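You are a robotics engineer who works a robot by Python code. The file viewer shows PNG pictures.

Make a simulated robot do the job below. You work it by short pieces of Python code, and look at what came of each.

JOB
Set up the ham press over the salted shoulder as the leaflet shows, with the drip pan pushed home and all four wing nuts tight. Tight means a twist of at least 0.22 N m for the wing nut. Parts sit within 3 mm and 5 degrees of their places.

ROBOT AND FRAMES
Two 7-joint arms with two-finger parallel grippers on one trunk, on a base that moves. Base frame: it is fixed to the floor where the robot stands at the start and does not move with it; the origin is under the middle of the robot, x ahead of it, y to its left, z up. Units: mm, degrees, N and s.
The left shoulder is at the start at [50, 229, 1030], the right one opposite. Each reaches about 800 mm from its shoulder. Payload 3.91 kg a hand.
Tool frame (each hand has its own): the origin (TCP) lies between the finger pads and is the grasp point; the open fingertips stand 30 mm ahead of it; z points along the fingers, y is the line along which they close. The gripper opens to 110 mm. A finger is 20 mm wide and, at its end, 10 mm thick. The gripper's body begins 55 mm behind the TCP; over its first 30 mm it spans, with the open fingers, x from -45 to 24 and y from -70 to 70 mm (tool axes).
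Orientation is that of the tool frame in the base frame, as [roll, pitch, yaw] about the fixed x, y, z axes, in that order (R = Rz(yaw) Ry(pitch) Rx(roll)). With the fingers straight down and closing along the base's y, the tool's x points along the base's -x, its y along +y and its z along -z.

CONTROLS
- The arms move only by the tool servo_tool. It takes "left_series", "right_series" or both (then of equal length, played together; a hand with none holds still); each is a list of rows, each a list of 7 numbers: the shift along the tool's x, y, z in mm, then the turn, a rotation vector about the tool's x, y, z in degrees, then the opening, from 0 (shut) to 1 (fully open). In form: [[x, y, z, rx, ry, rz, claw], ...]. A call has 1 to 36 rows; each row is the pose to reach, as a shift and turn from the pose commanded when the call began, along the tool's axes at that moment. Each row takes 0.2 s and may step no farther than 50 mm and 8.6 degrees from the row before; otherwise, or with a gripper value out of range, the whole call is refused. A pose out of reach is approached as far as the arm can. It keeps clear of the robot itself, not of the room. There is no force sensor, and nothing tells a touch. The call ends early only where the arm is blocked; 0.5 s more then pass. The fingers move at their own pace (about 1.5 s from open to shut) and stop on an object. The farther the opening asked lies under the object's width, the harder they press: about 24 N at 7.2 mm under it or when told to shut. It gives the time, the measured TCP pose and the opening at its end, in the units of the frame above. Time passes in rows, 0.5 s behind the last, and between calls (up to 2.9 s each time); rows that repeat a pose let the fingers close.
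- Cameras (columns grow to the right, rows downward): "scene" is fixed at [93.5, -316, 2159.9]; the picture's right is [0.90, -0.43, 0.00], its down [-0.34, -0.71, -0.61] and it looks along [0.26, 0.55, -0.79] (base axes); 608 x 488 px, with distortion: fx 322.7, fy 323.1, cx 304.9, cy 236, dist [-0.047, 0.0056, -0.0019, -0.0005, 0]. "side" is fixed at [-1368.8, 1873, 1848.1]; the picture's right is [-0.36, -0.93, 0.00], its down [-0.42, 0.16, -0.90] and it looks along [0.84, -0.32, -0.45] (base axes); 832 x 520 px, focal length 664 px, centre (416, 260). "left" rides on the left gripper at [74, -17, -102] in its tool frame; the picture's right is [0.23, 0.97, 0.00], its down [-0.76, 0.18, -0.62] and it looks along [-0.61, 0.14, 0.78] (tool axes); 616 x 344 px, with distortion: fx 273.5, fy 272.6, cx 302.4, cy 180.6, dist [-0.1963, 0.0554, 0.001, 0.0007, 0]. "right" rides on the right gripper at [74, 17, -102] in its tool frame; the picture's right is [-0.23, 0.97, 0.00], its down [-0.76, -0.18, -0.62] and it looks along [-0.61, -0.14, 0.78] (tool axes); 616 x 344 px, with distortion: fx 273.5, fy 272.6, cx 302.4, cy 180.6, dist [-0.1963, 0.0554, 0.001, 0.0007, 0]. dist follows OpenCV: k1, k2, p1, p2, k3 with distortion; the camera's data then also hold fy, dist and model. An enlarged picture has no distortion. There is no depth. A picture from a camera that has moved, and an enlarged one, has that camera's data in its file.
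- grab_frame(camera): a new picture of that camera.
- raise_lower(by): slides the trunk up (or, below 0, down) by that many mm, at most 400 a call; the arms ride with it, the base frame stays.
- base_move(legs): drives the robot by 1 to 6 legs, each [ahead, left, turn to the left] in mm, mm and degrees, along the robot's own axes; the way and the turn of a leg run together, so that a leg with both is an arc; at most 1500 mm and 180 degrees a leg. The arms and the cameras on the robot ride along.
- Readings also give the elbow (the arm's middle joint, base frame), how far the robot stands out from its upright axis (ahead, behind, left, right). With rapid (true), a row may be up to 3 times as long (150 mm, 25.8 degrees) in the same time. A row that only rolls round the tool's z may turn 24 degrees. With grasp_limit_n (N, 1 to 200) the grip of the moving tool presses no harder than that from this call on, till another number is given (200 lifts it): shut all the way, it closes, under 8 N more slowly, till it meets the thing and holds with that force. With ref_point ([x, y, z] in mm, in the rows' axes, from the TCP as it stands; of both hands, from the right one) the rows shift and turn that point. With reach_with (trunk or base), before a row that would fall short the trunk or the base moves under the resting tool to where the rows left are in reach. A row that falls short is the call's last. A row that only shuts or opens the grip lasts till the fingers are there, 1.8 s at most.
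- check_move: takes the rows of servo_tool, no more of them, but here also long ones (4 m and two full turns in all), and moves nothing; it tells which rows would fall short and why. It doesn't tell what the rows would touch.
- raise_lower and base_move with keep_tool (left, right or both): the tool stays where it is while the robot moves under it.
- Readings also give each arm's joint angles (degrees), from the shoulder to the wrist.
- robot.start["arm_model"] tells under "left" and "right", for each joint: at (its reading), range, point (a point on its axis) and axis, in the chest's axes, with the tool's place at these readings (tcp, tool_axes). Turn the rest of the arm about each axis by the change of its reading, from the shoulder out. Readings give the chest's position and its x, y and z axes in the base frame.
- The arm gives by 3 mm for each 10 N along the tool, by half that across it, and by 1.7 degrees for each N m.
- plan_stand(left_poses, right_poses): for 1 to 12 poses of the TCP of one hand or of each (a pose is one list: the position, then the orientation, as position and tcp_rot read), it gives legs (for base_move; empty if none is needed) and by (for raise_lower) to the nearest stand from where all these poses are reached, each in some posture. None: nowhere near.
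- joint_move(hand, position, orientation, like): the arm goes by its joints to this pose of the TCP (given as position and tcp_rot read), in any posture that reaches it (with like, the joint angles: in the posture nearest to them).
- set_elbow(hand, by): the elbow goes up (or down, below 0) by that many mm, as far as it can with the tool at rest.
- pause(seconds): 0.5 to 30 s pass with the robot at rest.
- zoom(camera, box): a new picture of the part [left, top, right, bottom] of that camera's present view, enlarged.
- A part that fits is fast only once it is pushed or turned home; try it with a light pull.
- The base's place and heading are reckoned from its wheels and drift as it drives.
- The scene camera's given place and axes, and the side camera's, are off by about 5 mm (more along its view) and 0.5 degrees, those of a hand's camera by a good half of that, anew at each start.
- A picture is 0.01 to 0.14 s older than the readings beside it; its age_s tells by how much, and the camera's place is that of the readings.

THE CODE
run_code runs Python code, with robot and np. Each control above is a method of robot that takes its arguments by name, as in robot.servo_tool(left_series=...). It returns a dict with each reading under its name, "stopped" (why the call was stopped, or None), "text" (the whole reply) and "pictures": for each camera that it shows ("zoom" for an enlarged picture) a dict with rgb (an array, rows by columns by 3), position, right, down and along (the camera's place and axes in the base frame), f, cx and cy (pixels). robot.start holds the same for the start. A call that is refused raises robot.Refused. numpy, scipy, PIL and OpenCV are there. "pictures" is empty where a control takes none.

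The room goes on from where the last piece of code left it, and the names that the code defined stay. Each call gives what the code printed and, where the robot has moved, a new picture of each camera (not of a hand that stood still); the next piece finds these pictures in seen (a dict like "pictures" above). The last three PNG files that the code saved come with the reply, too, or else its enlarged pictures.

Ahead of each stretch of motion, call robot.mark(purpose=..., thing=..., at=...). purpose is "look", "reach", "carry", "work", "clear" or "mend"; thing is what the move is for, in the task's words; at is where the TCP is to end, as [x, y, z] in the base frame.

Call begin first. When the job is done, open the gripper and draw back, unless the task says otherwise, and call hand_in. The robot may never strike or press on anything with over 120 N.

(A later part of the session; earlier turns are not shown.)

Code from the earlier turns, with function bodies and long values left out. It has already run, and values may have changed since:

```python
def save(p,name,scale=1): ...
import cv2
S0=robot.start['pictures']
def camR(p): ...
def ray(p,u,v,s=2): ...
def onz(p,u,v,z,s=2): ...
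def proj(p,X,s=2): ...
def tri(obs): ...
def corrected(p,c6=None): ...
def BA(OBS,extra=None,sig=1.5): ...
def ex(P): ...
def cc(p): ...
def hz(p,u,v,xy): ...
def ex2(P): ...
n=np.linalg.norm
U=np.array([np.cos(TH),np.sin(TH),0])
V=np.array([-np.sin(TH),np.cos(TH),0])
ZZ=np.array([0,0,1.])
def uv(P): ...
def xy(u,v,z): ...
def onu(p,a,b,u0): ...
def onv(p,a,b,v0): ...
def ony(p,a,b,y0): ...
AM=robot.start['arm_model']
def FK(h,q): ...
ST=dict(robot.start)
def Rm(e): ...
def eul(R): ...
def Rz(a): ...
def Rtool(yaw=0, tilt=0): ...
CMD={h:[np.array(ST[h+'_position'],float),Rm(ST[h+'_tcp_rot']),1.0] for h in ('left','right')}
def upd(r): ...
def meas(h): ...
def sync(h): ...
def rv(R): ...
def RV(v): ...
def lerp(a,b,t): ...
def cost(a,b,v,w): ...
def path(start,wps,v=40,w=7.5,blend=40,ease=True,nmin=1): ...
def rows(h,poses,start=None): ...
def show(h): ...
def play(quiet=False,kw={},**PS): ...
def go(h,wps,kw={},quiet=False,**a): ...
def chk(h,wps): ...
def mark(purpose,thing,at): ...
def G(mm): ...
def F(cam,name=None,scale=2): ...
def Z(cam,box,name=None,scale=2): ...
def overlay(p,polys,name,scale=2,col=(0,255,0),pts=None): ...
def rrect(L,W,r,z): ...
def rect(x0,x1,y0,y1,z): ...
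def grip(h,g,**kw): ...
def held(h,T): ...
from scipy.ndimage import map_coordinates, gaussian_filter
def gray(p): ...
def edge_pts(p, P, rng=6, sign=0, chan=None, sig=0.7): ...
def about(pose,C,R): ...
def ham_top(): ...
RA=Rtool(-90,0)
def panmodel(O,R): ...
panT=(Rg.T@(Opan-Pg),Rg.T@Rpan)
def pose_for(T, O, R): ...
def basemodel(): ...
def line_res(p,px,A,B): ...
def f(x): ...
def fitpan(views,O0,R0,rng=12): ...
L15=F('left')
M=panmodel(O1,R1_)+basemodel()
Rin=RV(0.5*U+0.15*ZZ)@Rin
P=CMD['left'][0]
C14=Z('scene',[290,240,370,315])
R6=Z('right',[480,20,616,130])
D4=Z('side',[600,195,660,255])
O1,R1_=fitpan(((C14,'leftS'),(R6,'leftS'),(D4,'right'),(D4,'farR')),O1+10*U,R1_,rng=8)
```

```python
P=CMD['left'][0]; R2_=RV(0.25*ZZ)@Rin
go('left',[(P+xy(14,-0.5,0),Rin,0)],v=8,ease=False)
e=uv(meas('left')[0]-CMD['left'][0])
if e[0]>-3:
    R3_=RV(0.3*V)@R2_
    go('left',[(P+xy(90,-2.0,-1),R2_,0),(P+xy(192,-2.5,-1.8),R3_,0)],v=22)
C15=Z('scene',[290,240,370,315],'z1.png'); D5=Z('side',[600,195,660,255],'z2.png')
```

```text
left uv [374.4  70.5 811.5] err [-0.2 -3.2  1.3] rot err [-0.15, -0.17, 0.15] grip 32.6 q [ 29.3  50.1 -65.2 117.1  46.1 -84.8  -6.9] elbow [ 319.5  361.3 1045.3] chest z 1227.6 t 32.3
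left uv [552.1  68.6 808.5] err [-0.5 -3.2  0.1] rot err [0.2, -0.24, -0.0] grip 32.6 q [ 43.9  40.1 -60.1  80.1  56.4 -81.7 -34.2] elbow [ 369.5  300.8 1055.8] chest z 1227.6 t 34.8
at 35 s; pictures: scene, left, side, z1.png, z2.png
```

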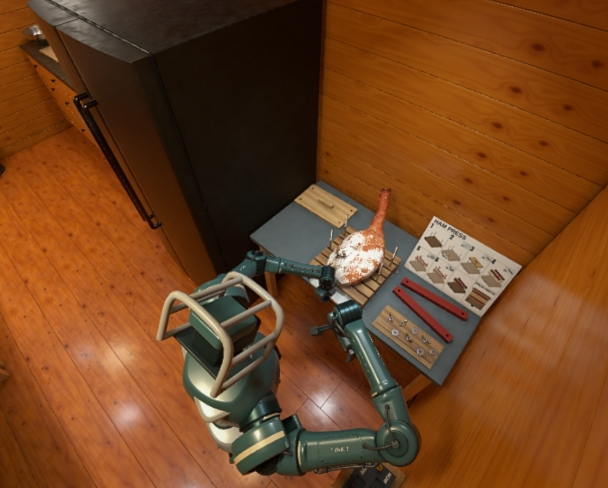

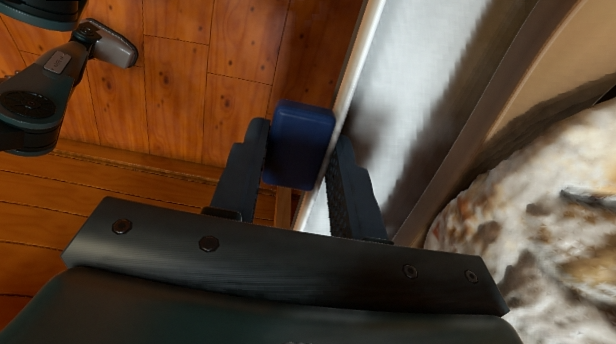

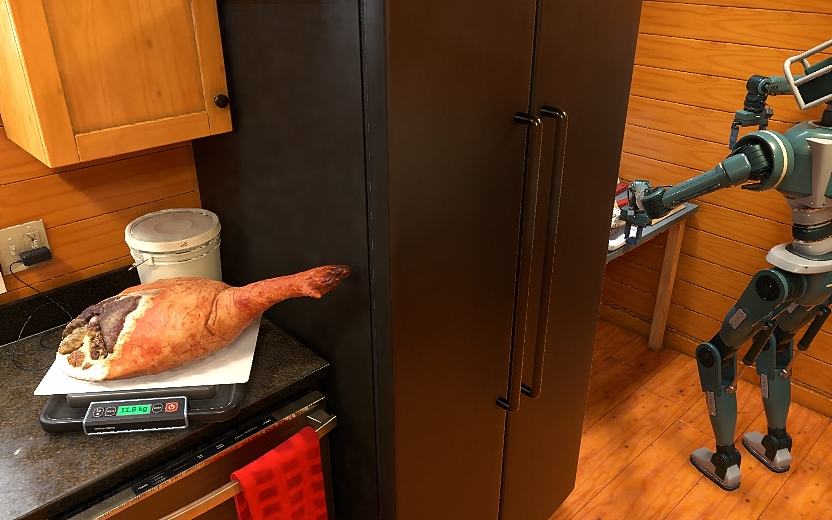

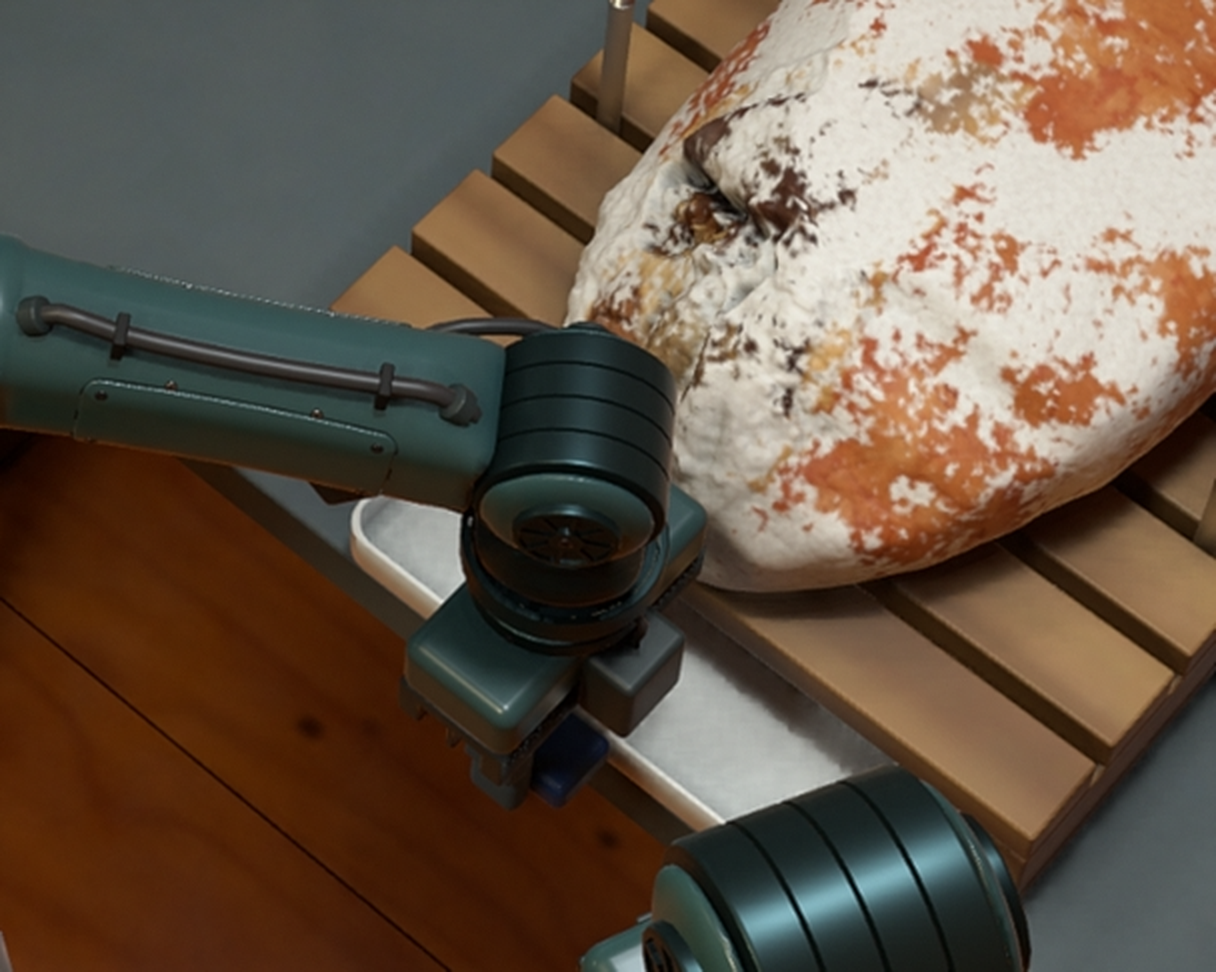

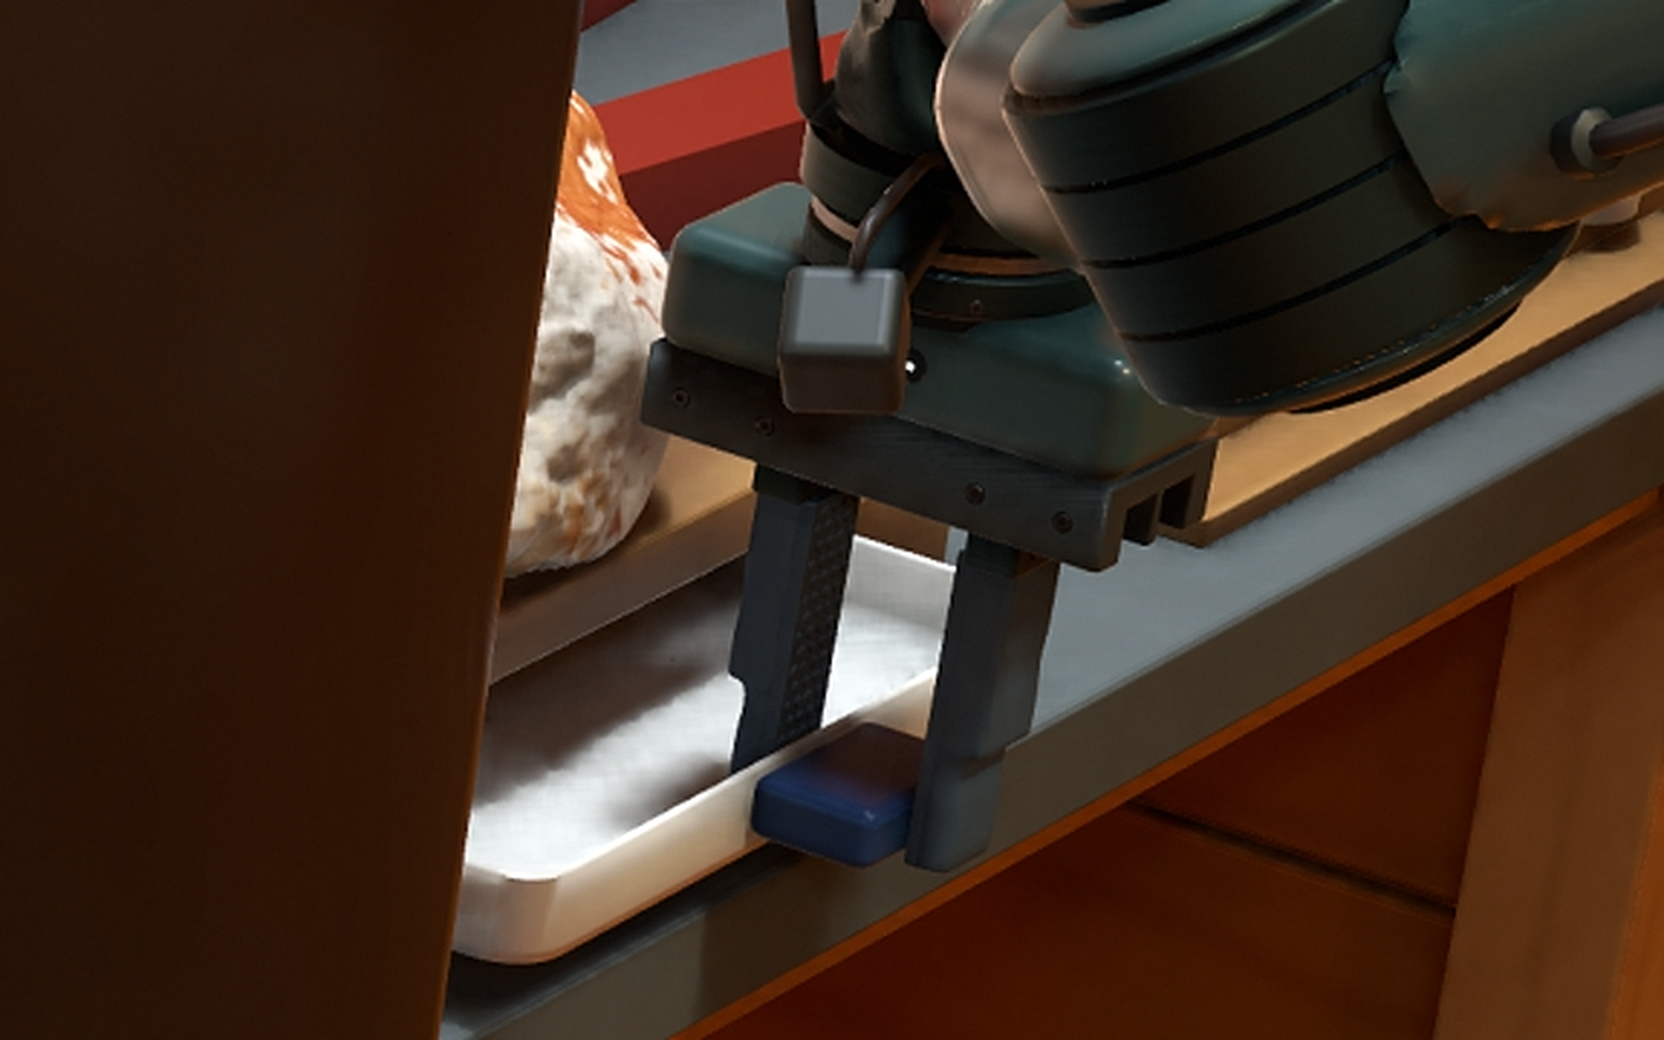

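```python
RB=RV(-20*V)@RA; zB=RB@ZZ; print(uv(zB))
tip=lambda u,v,z:xy(u,v,z)-30*zB
mark('work','drip pan',tip(587,73,778))
grip('left',G(45))
P=CMD['left'][0]
go('left',[(P+[0,0,27],RA,G(45)),(tip(512,74.5,806),RB,0),(tip(512,74.5,778),RB,0),(tip(578,74.5,778),RB,0)],v=20,w=6,blend=10)
C16=Z('scene',[300,255,360,315]); D6=Z('side',[600,205,650,255],'z2.png'); L16=F('left','z3.png'); R7=Z('right',[450,30,616,130],'z1.png')
```

```text
[ 0.3  0.  -0.9]
left uv [552.6  68.3 810.9] err [ 0.  -3.5  2.5] rot err [0.02, -0.32, 0.1] grip 44.8 q [ 44.   39.9 -60.1  79.8  56.5 -81.8 -34.3] elbow [ 365.7  299.8 1055.1] chest z 1227.7 t 35.4
left uv [567.9  73.7 806.5] err [ 0.1 -0.8  0.3] rot err [-0.0, -0.0, 0.1] grip 0.0 q [ 39.4  44.7 -63.1  90.2  37.1 -70.2 -22.2] elbow [ 351.8  326.6 1054.2] chest z 1229.4 t 37.9
at 38 s; pictures: scene, left, side, z2.png, z3.png, z1.png
```

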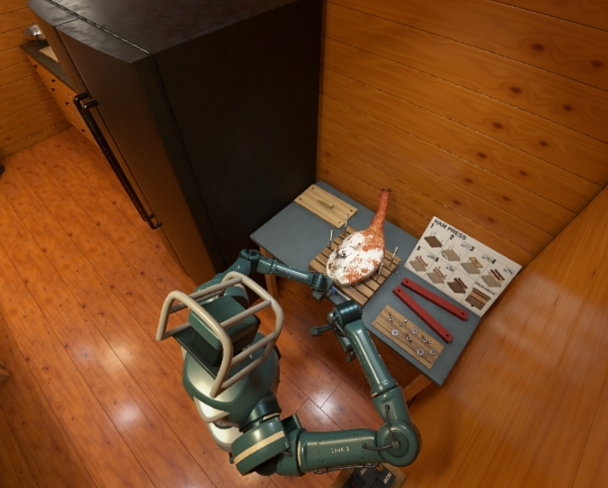

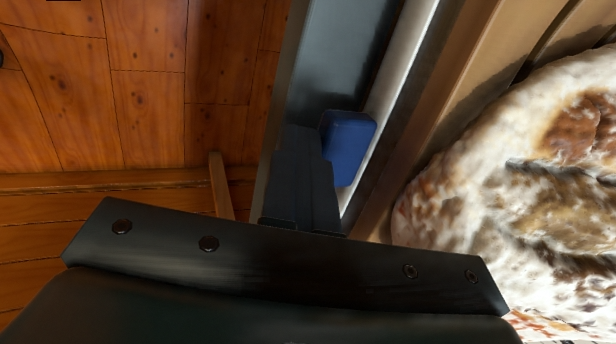

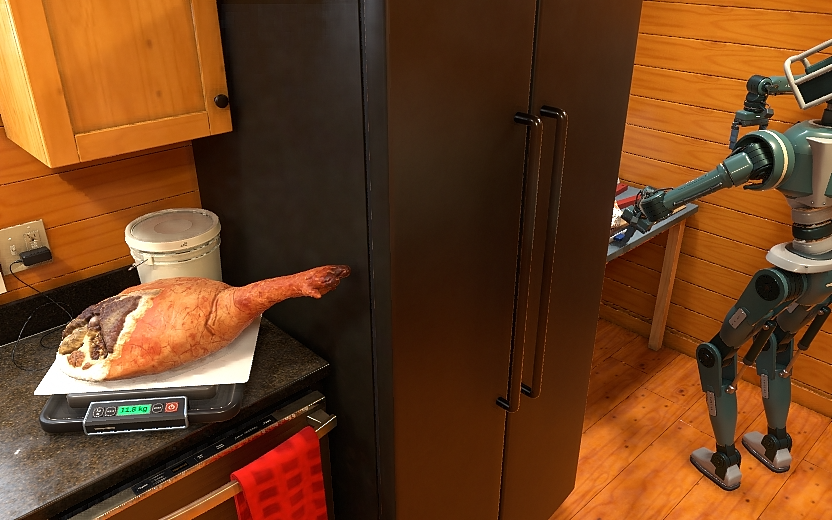

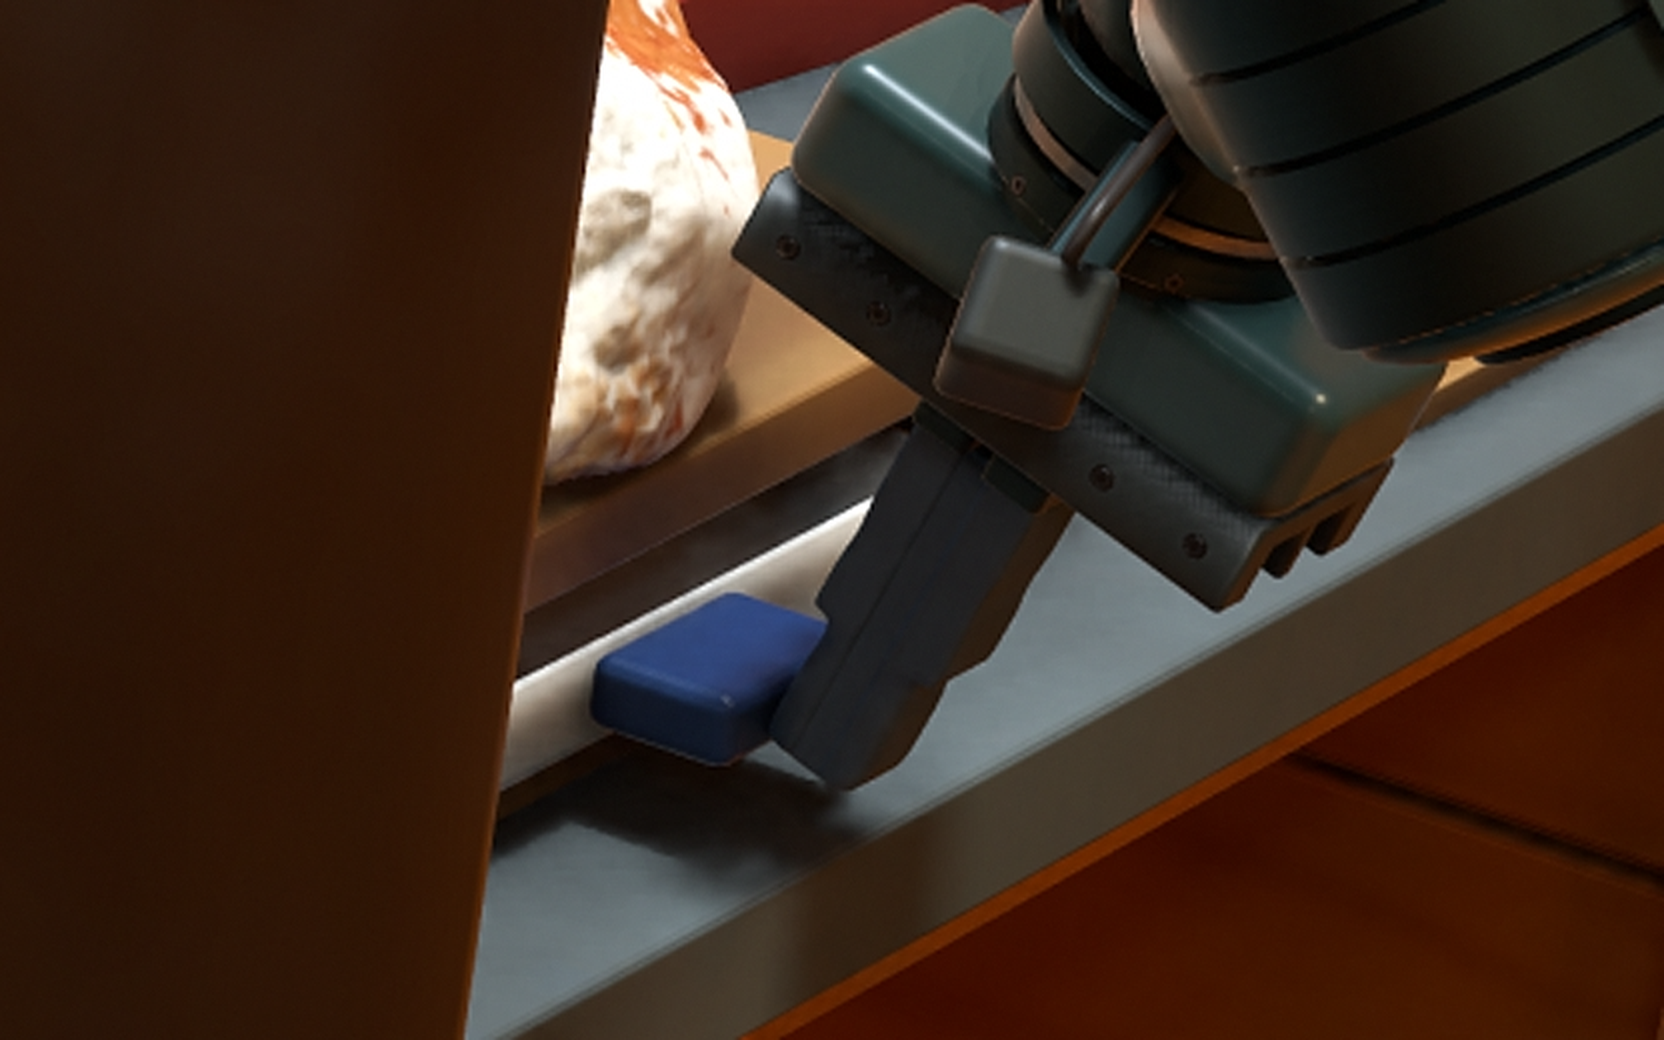

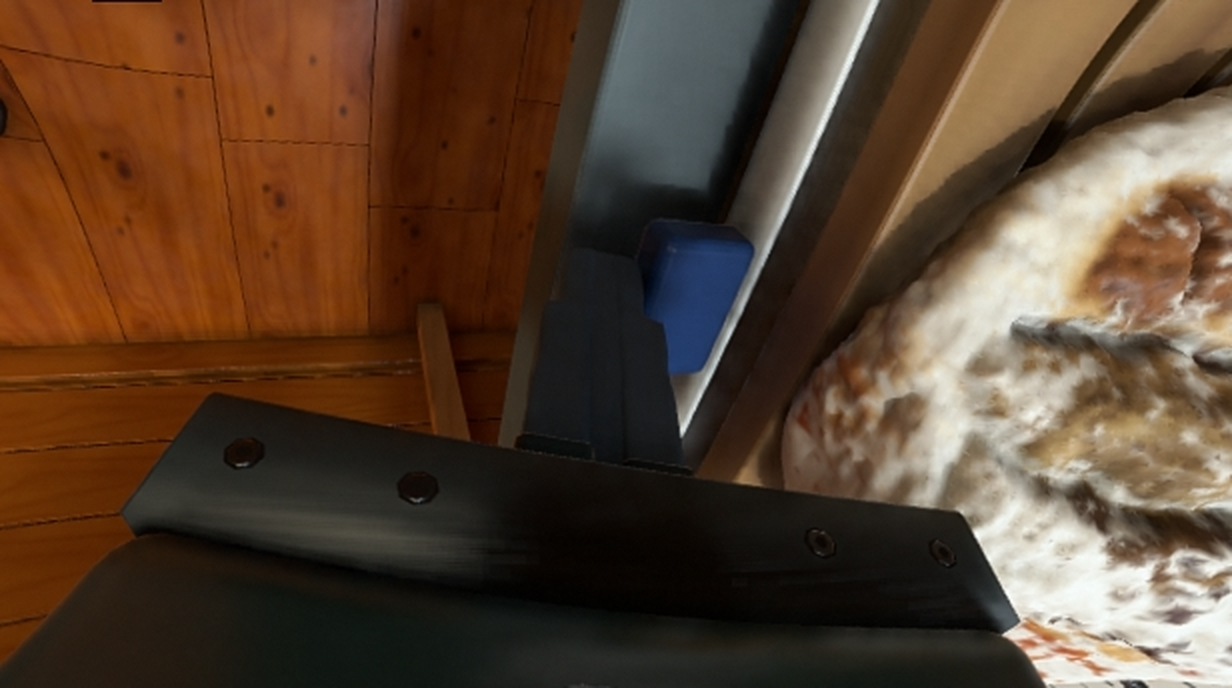

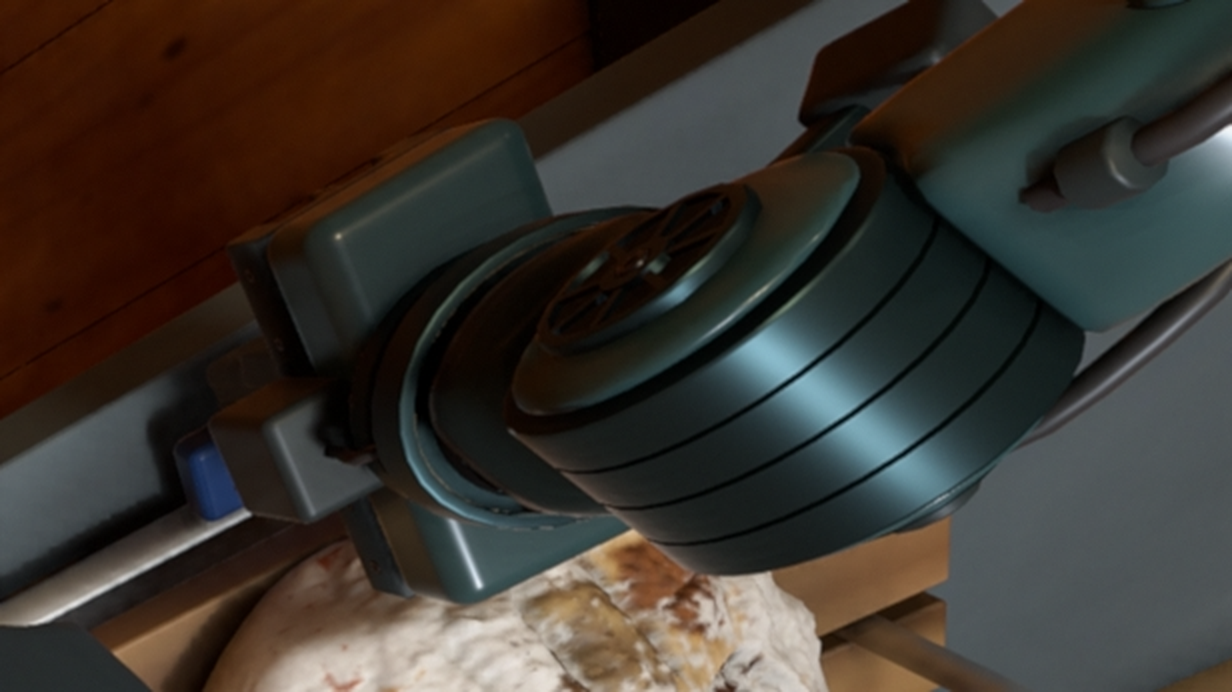

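```python
u0=578
for du in (9,4,4,4):
    u0+=du
    go('left',[(tip(u0,74.5,778),RB,0)],v=4,ease=False)
    e=uv(meas('left')[0]-CMD['left'][0])
    if e[0]<-3.5: break
D7=Z('side',[600,205,650,255]); L17=F('left')
Opan=xy(624,73,769); M=panmodel(Opan+[0,0,-1.5],Rz(22))+basemodel()
overlay(D7,M,'z1.png'); overlay(L17,M,'z2.png')
```

```text
left uv [576.2  72.1 808.6] err [-0.6 -2.4  2.4] rot err [-0.0, -0.0, 0.1] grip 0.0 q [ 40.3  43.8 -63.   88.   37.7 -69.7 -23.6] elbow [ 357.8  321.5 1057.4] chest z 1229.4 t 38.8
left uv [577.3  72.8 808.3] err [-3.4 -1.7  2.1] rot err [-0.3, 0.2, 0.2] grip 0.0 q [ 40.5  43.6 -62.9  87.4  38.1 -69.7 -24.1] elbow [ 357.4  317.9 1053.3] chest z 1228.3 t 39.6
left uv [578.3  73.  807.9] err [-6.5 -1.5  1.7] rot err [-0.32, 0.52, 0.1] grip 0.0 q [ 40.7  43.4 -62.8  86.8  38.7 -69.8 -24.7] elbow [ 357.3  316.9 1054.9] chest z 1229.0 t 40.2
at 40 s; pictures: scene, left, side, z1.png, z2.png
```

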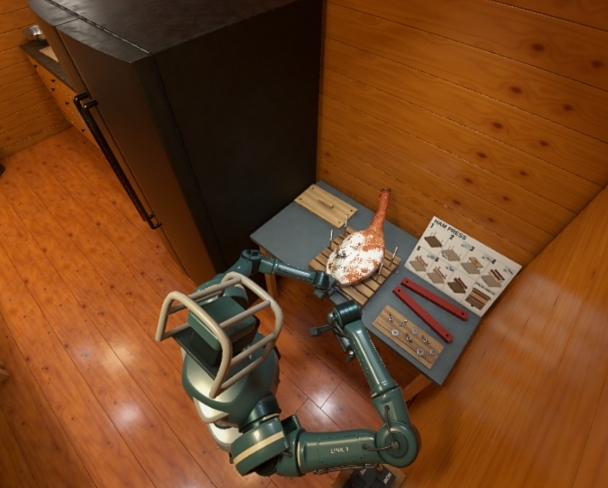

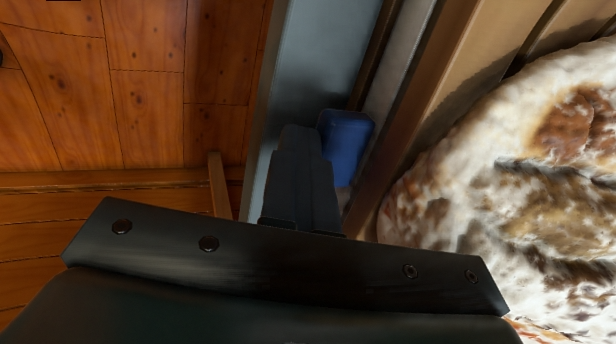

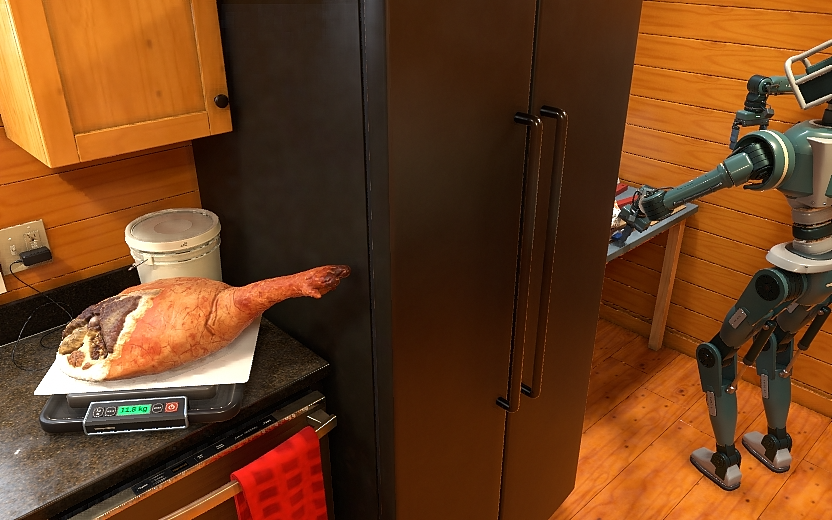

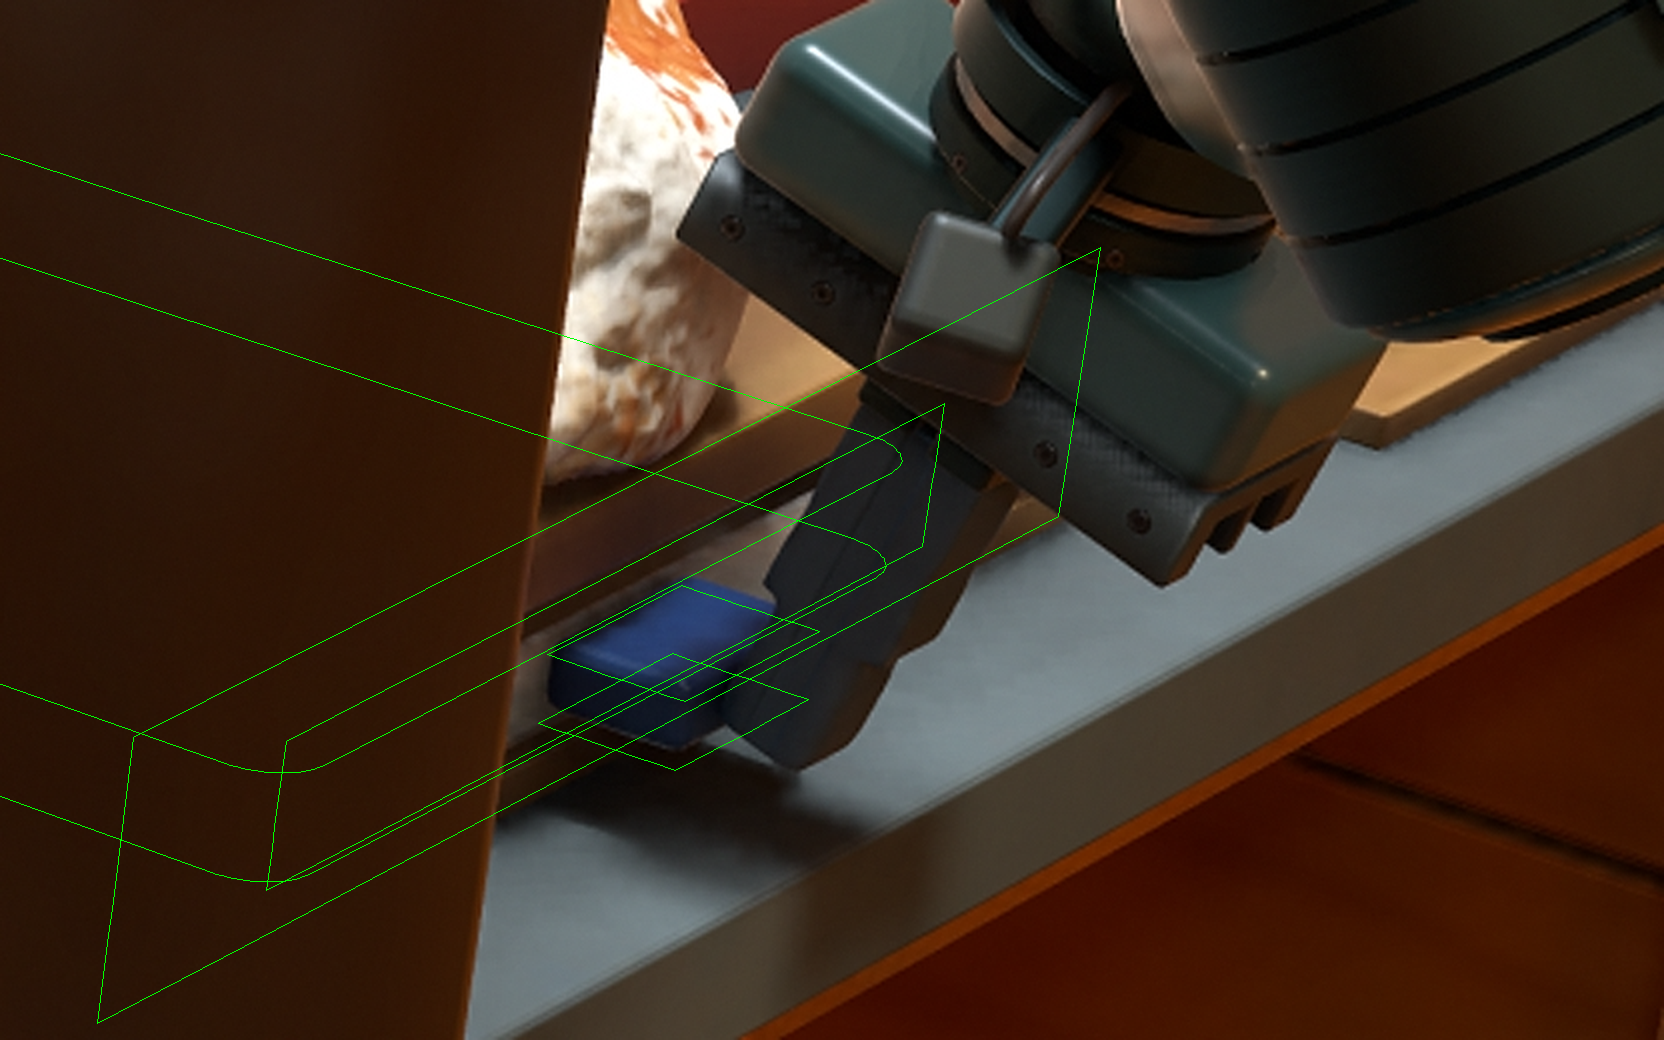

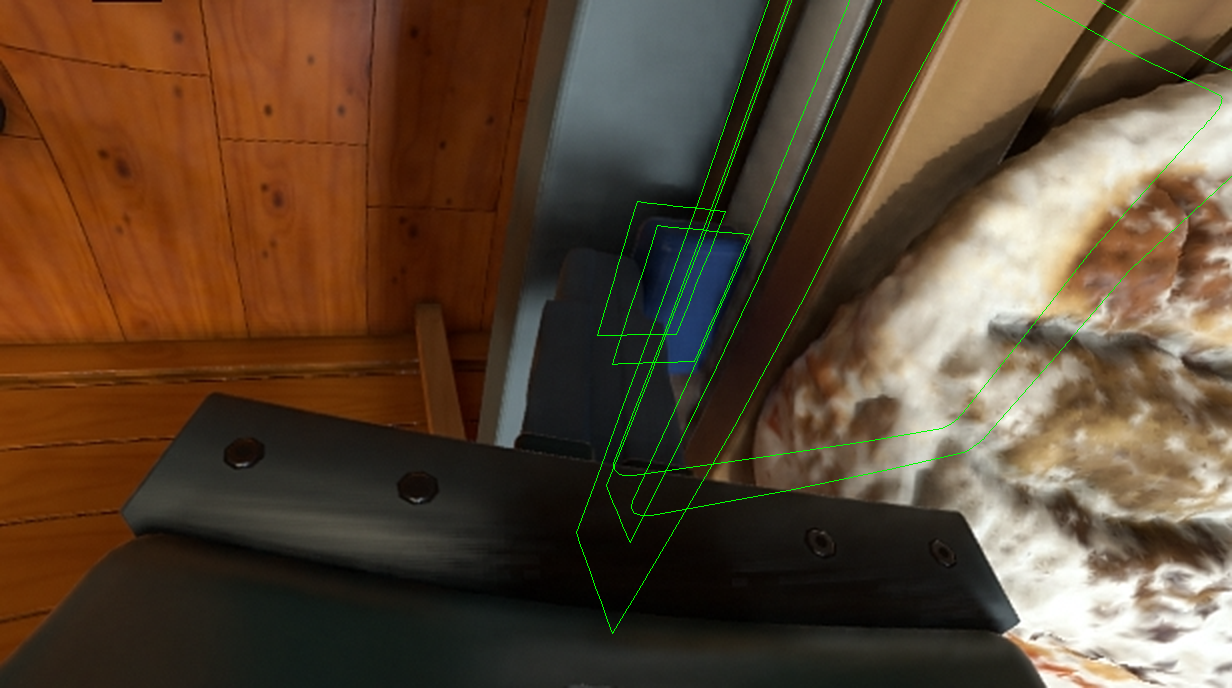

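```python
H=cv2.getPerspectiveTransform(np.float32([[487,227],[895,482],[648,782],[254,528]]),np.float32([[330,165],[330,-165],[0,-165],[0,165]]))
print(cv2.perspectiveTransform(np.float32([[[398,661],[455,699],[380,418],[722,635],[463,311],[810,530],[524,445],[661,501]]]),H))
print('tab front now',uv(onz(cc(L17),668,243,790)),uv(onv(cc(D7),690,688,97)))
Db=Z('side',[640,200,832,420],'z1.png',1)
for h in ('left',):
    for j4 in (2,20,30,40,60,130,144):
        q=np.array(AM[h]['at']); q[3]=j4; pts=FK(h,q)[2]; print(j4,n(pts[5]-pts[1]))
D8=F('side')
for a,b in ((757,278),(740,300),(722,325),(698,350),(771,252)): print(ony(cc(D8),2*a,2*b,130))
C17=Z('scene',[290,175,365,240],'z2.png'); C18=Z('scene',[385,268,475,350],'z3.png')
```

```text
[[[ -29.9   25.3]
  [ -30.8  -23.1]
  [ 141.7  142. ]
  [ 142.1 -139.9]
  [ 258.3  142.1]
  [ 257.9 -141. ]
  [ 188.8   50.3]
  [ 211.1  -48.7]]]
tab front now [598.6  92.2 790. ] [594.  97. 792.]
2 610.5656328623442
20 607.6439519476373
30 599.5376685565581
40 586.8698732347145
60 548.2697651679276
130 294.1841286091419
144 226.742916259477
[ 26.9 130.  823.6]
[ 69.9 130.  717.4]
[117.6 130.  589.6]
[196.1 130.  433.7]
[  1.  130.  930.1]
at 40 s; pictures: z1.png, z2.png, z3.png
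```

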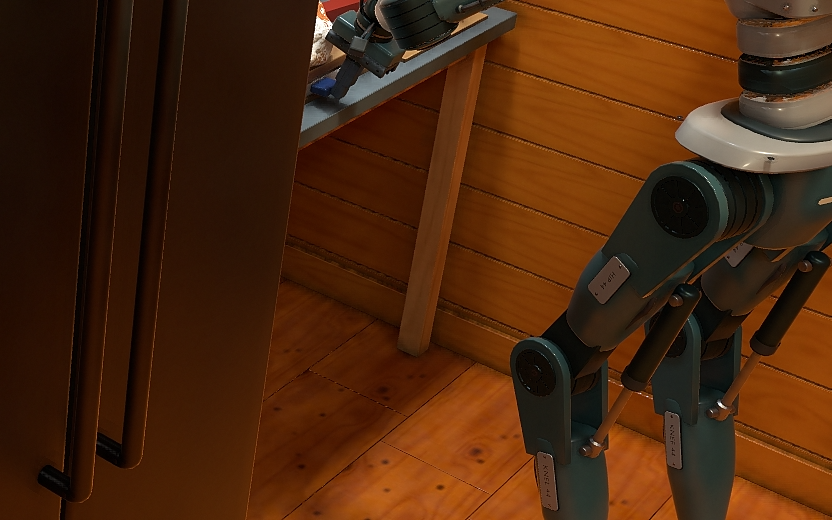

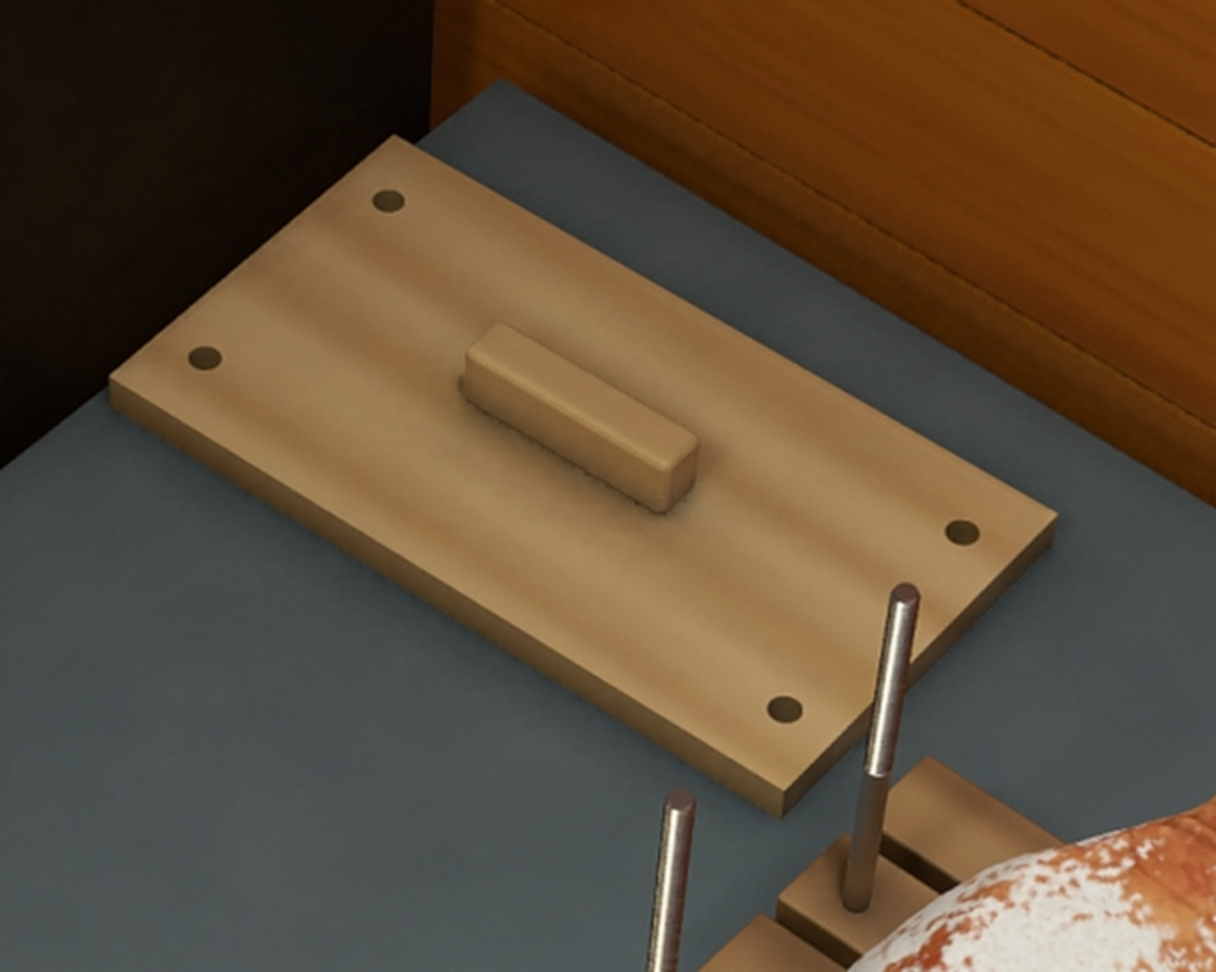

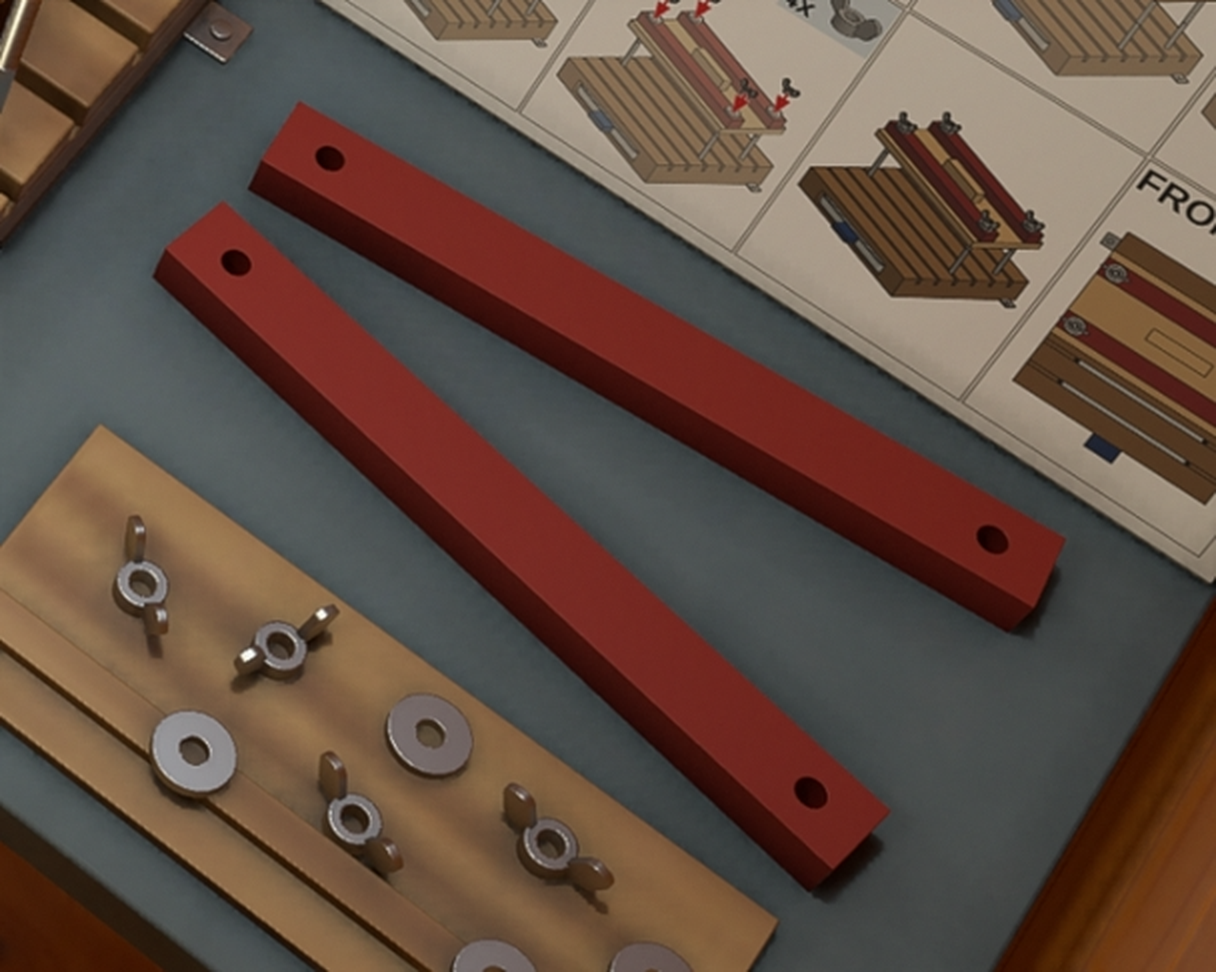

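```python
C19=F('scene')
def ell(p,c,r,dark=True,s=2,n_=40,rng=None):
    # refine an ellipse-like edge round c (display px at scale s); returns centre (display px), axes, rms
    g=gaussian_filter(gray(p),0.6); c=np.array(c,float)/s; r=r/s
    for it in range(3):
        pts=[]
        for a in np.linspace(0,2*np.pi,n_,endpoint=False):
            d=np.array([np.cos(a),np.sin(a)]); t=np.arange(r*.55,r*1.5,.1); x=c+t[:,None]*d
            pr=map_coordinates(g,[x[:,1]-.5,x[:,0]-.5],order=3,mode='nearest'); dd=np.gradient(pr)*(1 if dark else -1); pts.append(x[np.argmax(dd)])
        pts=np.array(pts,np.float32); (cx,cy),ax,an=cv2.fitEllipse(pts); c=np.array([cx,cy])
    return c*s,np.array(ax)*s
BH={}
for k,c in {'FL':(205,357),'BL':(388,200),'FR':(785,709),'BR':(962,532)}.items():
    c,ax=ell(C17,c,15); BH[k]=onz(cc(C17),*c,773.7); print(k,c,ax*n(BH[k]-C17['position'])/C17['f']/2,uv(BH[k]))
Bc=np.mean(list(BH.values()),0); d=(BH['FL']+BH['BL']-BH['FR']-BH['BR'])/2; print('centre',uv(Bc),n(d),np.degrees(np.arctan2(-d@U,d@V)),n(BH['FL']-BH['BL']))
hb=onz(cc(C17),663,516,773.7); print('handle',uv(hb),uv(hz(cc(C17),665,470,hb)),uv(onz(cc(C17),498,322,797)),uv(onz(cc(C17),466,350,797)),uv(onz(cc(C17),700,440,797)))
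BAR={}
for k,c in {'1L':(236,262),'1R':(811,792),'2L':(330,158),'2R':(992,539)}.items():
    c,ax=ell(C18,c,14); BAR[k]=onz(cc(C18),*c,785.5); print(k,c,ax*n(BAR[k]-C18['position'])/C18['f']/2,uv(BAR[k]))
print('bar width',uv(onz(cc(C18),889,811,785.5)),uv(onz(cc(C18),838,866,785.5)),uv(onz(cc(C18),225,202,785.5)),uv(onz(cc(C18),165,250,785.5)))
print('hoof',uv(tri([(cc(C19),772,382),(cc(S0['right']),1215,552)])[0]))
o,d1=ray(cc(C19),303,110); o2,d2=ray(cc(C19),648,0)
for z in (1750,1800,1850): print('fridge top corner',z,uv(onz(cc(C19),303,110,z)),uv(onz(cc(C19),262,126,z)),uv(onz(cc(C19),575,0,z)))
print('fridge back edge at wall',uv(onu(cc(C19),636,350,1175)),uv(onu(cc(C19),647,10,1175)))
print('leaflet',uv(onz(cc(C19),808,526,760)),uv(onz(cc(C19),962,634,760)),uv(onv(cc(C19),868,432,-110)))
```

```text
FL [205.  358.3] [ 9.5 13.4] [955.9 596.3 773.7]
BL [388.7 201.2] [ 9.3 13.3] [1072.4  601.   773.7]
FR [785.  709.7] [10.1 13.4] [967.2 310.6 773.7]
BR [962.5 532.8] [ 9.9 13.6] [1083.7  315.4  773.7]
centre [1019.8  455.8  773.7] 285.8827337256175 2.2669764950807436 116.61658970718392
handle [1012.7  406.9  773.7] [1012.1  407.7  799.7] [1031.6  508.4  797. ] [1011.5  507.8  797. ] [1035.5  409.1  797. ]
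1L [236.2 262.9] [10.7 13.5] [ 816.3 -172.8  785.5]
1R [811.  792.9] [11.8 15.7] [ 769.3 -452.9  785.5]
2L [330.  158.7] [10.4 13.5] [ 885.1 -175.7  785.5]
2R [992.6 539.7] [11.2 15.6] [ 910.9 -458.5  785.5]
bar width [ 782.5 -477.9  785.5] [ 750.4 -473.3  785.5] [ 837.7 -154.1  785.5] [ 801.7 -147.7  785.5]
hoof [1131.1  169.1  996.8]
fridge top corner 1750 [ 399.9  668.7 1750. ] [ 333.  668. 1750.] [1017.3  708.8 1750. ]
fridge top corner 1800 [ 347.3  546.6 1800. ] [ 288.6  546.1 1800. ] [ 889.2  581.9 1800. ]
fridge top corner 1850 [ 294.6  424.6 1850. ] [ 244.1  424.1 1850. ] [ 761.2  455.  1850. ]
fridge back edge at wall [1175.   648.8  785.9] [1175.   656.4 1709.5]
leaflet [ 986.7 -102.3  760. ] [ 970.  -533.3  760. ] [1128.2 -110.  1014.1]
at 40 s; pictures: none, as the robot has not moved
```

```python
mark('clear','drip pan',xy(527,150,1050))
Rl=Rtool(-102,0)
wp=[(tip(555,74.5,785),RB,0),(xy(527,110,930),Rtool(-96,0),G(40)),(xy(527,150,1050),Rl,G(60))]
chk('left',wp)
go('left',wp,v=42,blend=40)
show('right')
C20=Z('scene',[300,255,360,315],'z1.png'); D9=Z('side',[600,205,650,255],'z2.png'); R8=Z('right',[450,30,616,130],'z3.png')
```

```text
every row is in reach
left uv [ 523.9  148.2 1050.5] err [-3.1 -1.8  0.5] rot err [0.25, -0.26, 0.3] grip 60.3 q [  58.7   62.4  -48.7  107.4   79.8 -106.2  -41.3] elbow [ 360.5  388.1 1158.8] chest z 1229.9 t 42.9
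right uv [ 306.6 -174.3 1186.8] err [-0.5  0.1  0.4] rot err [0.0, -0.1, -0.0] grip 110.1 q [116.5  25.5 -90.4 110.6 -63.7  91.8 -94.4] elbow [ 157.3 -434.  1357.3] chest z 1229.9 t 42.9
at 43 s; pictures: scene, left, side, z1.png, z2.png, z3.png
```

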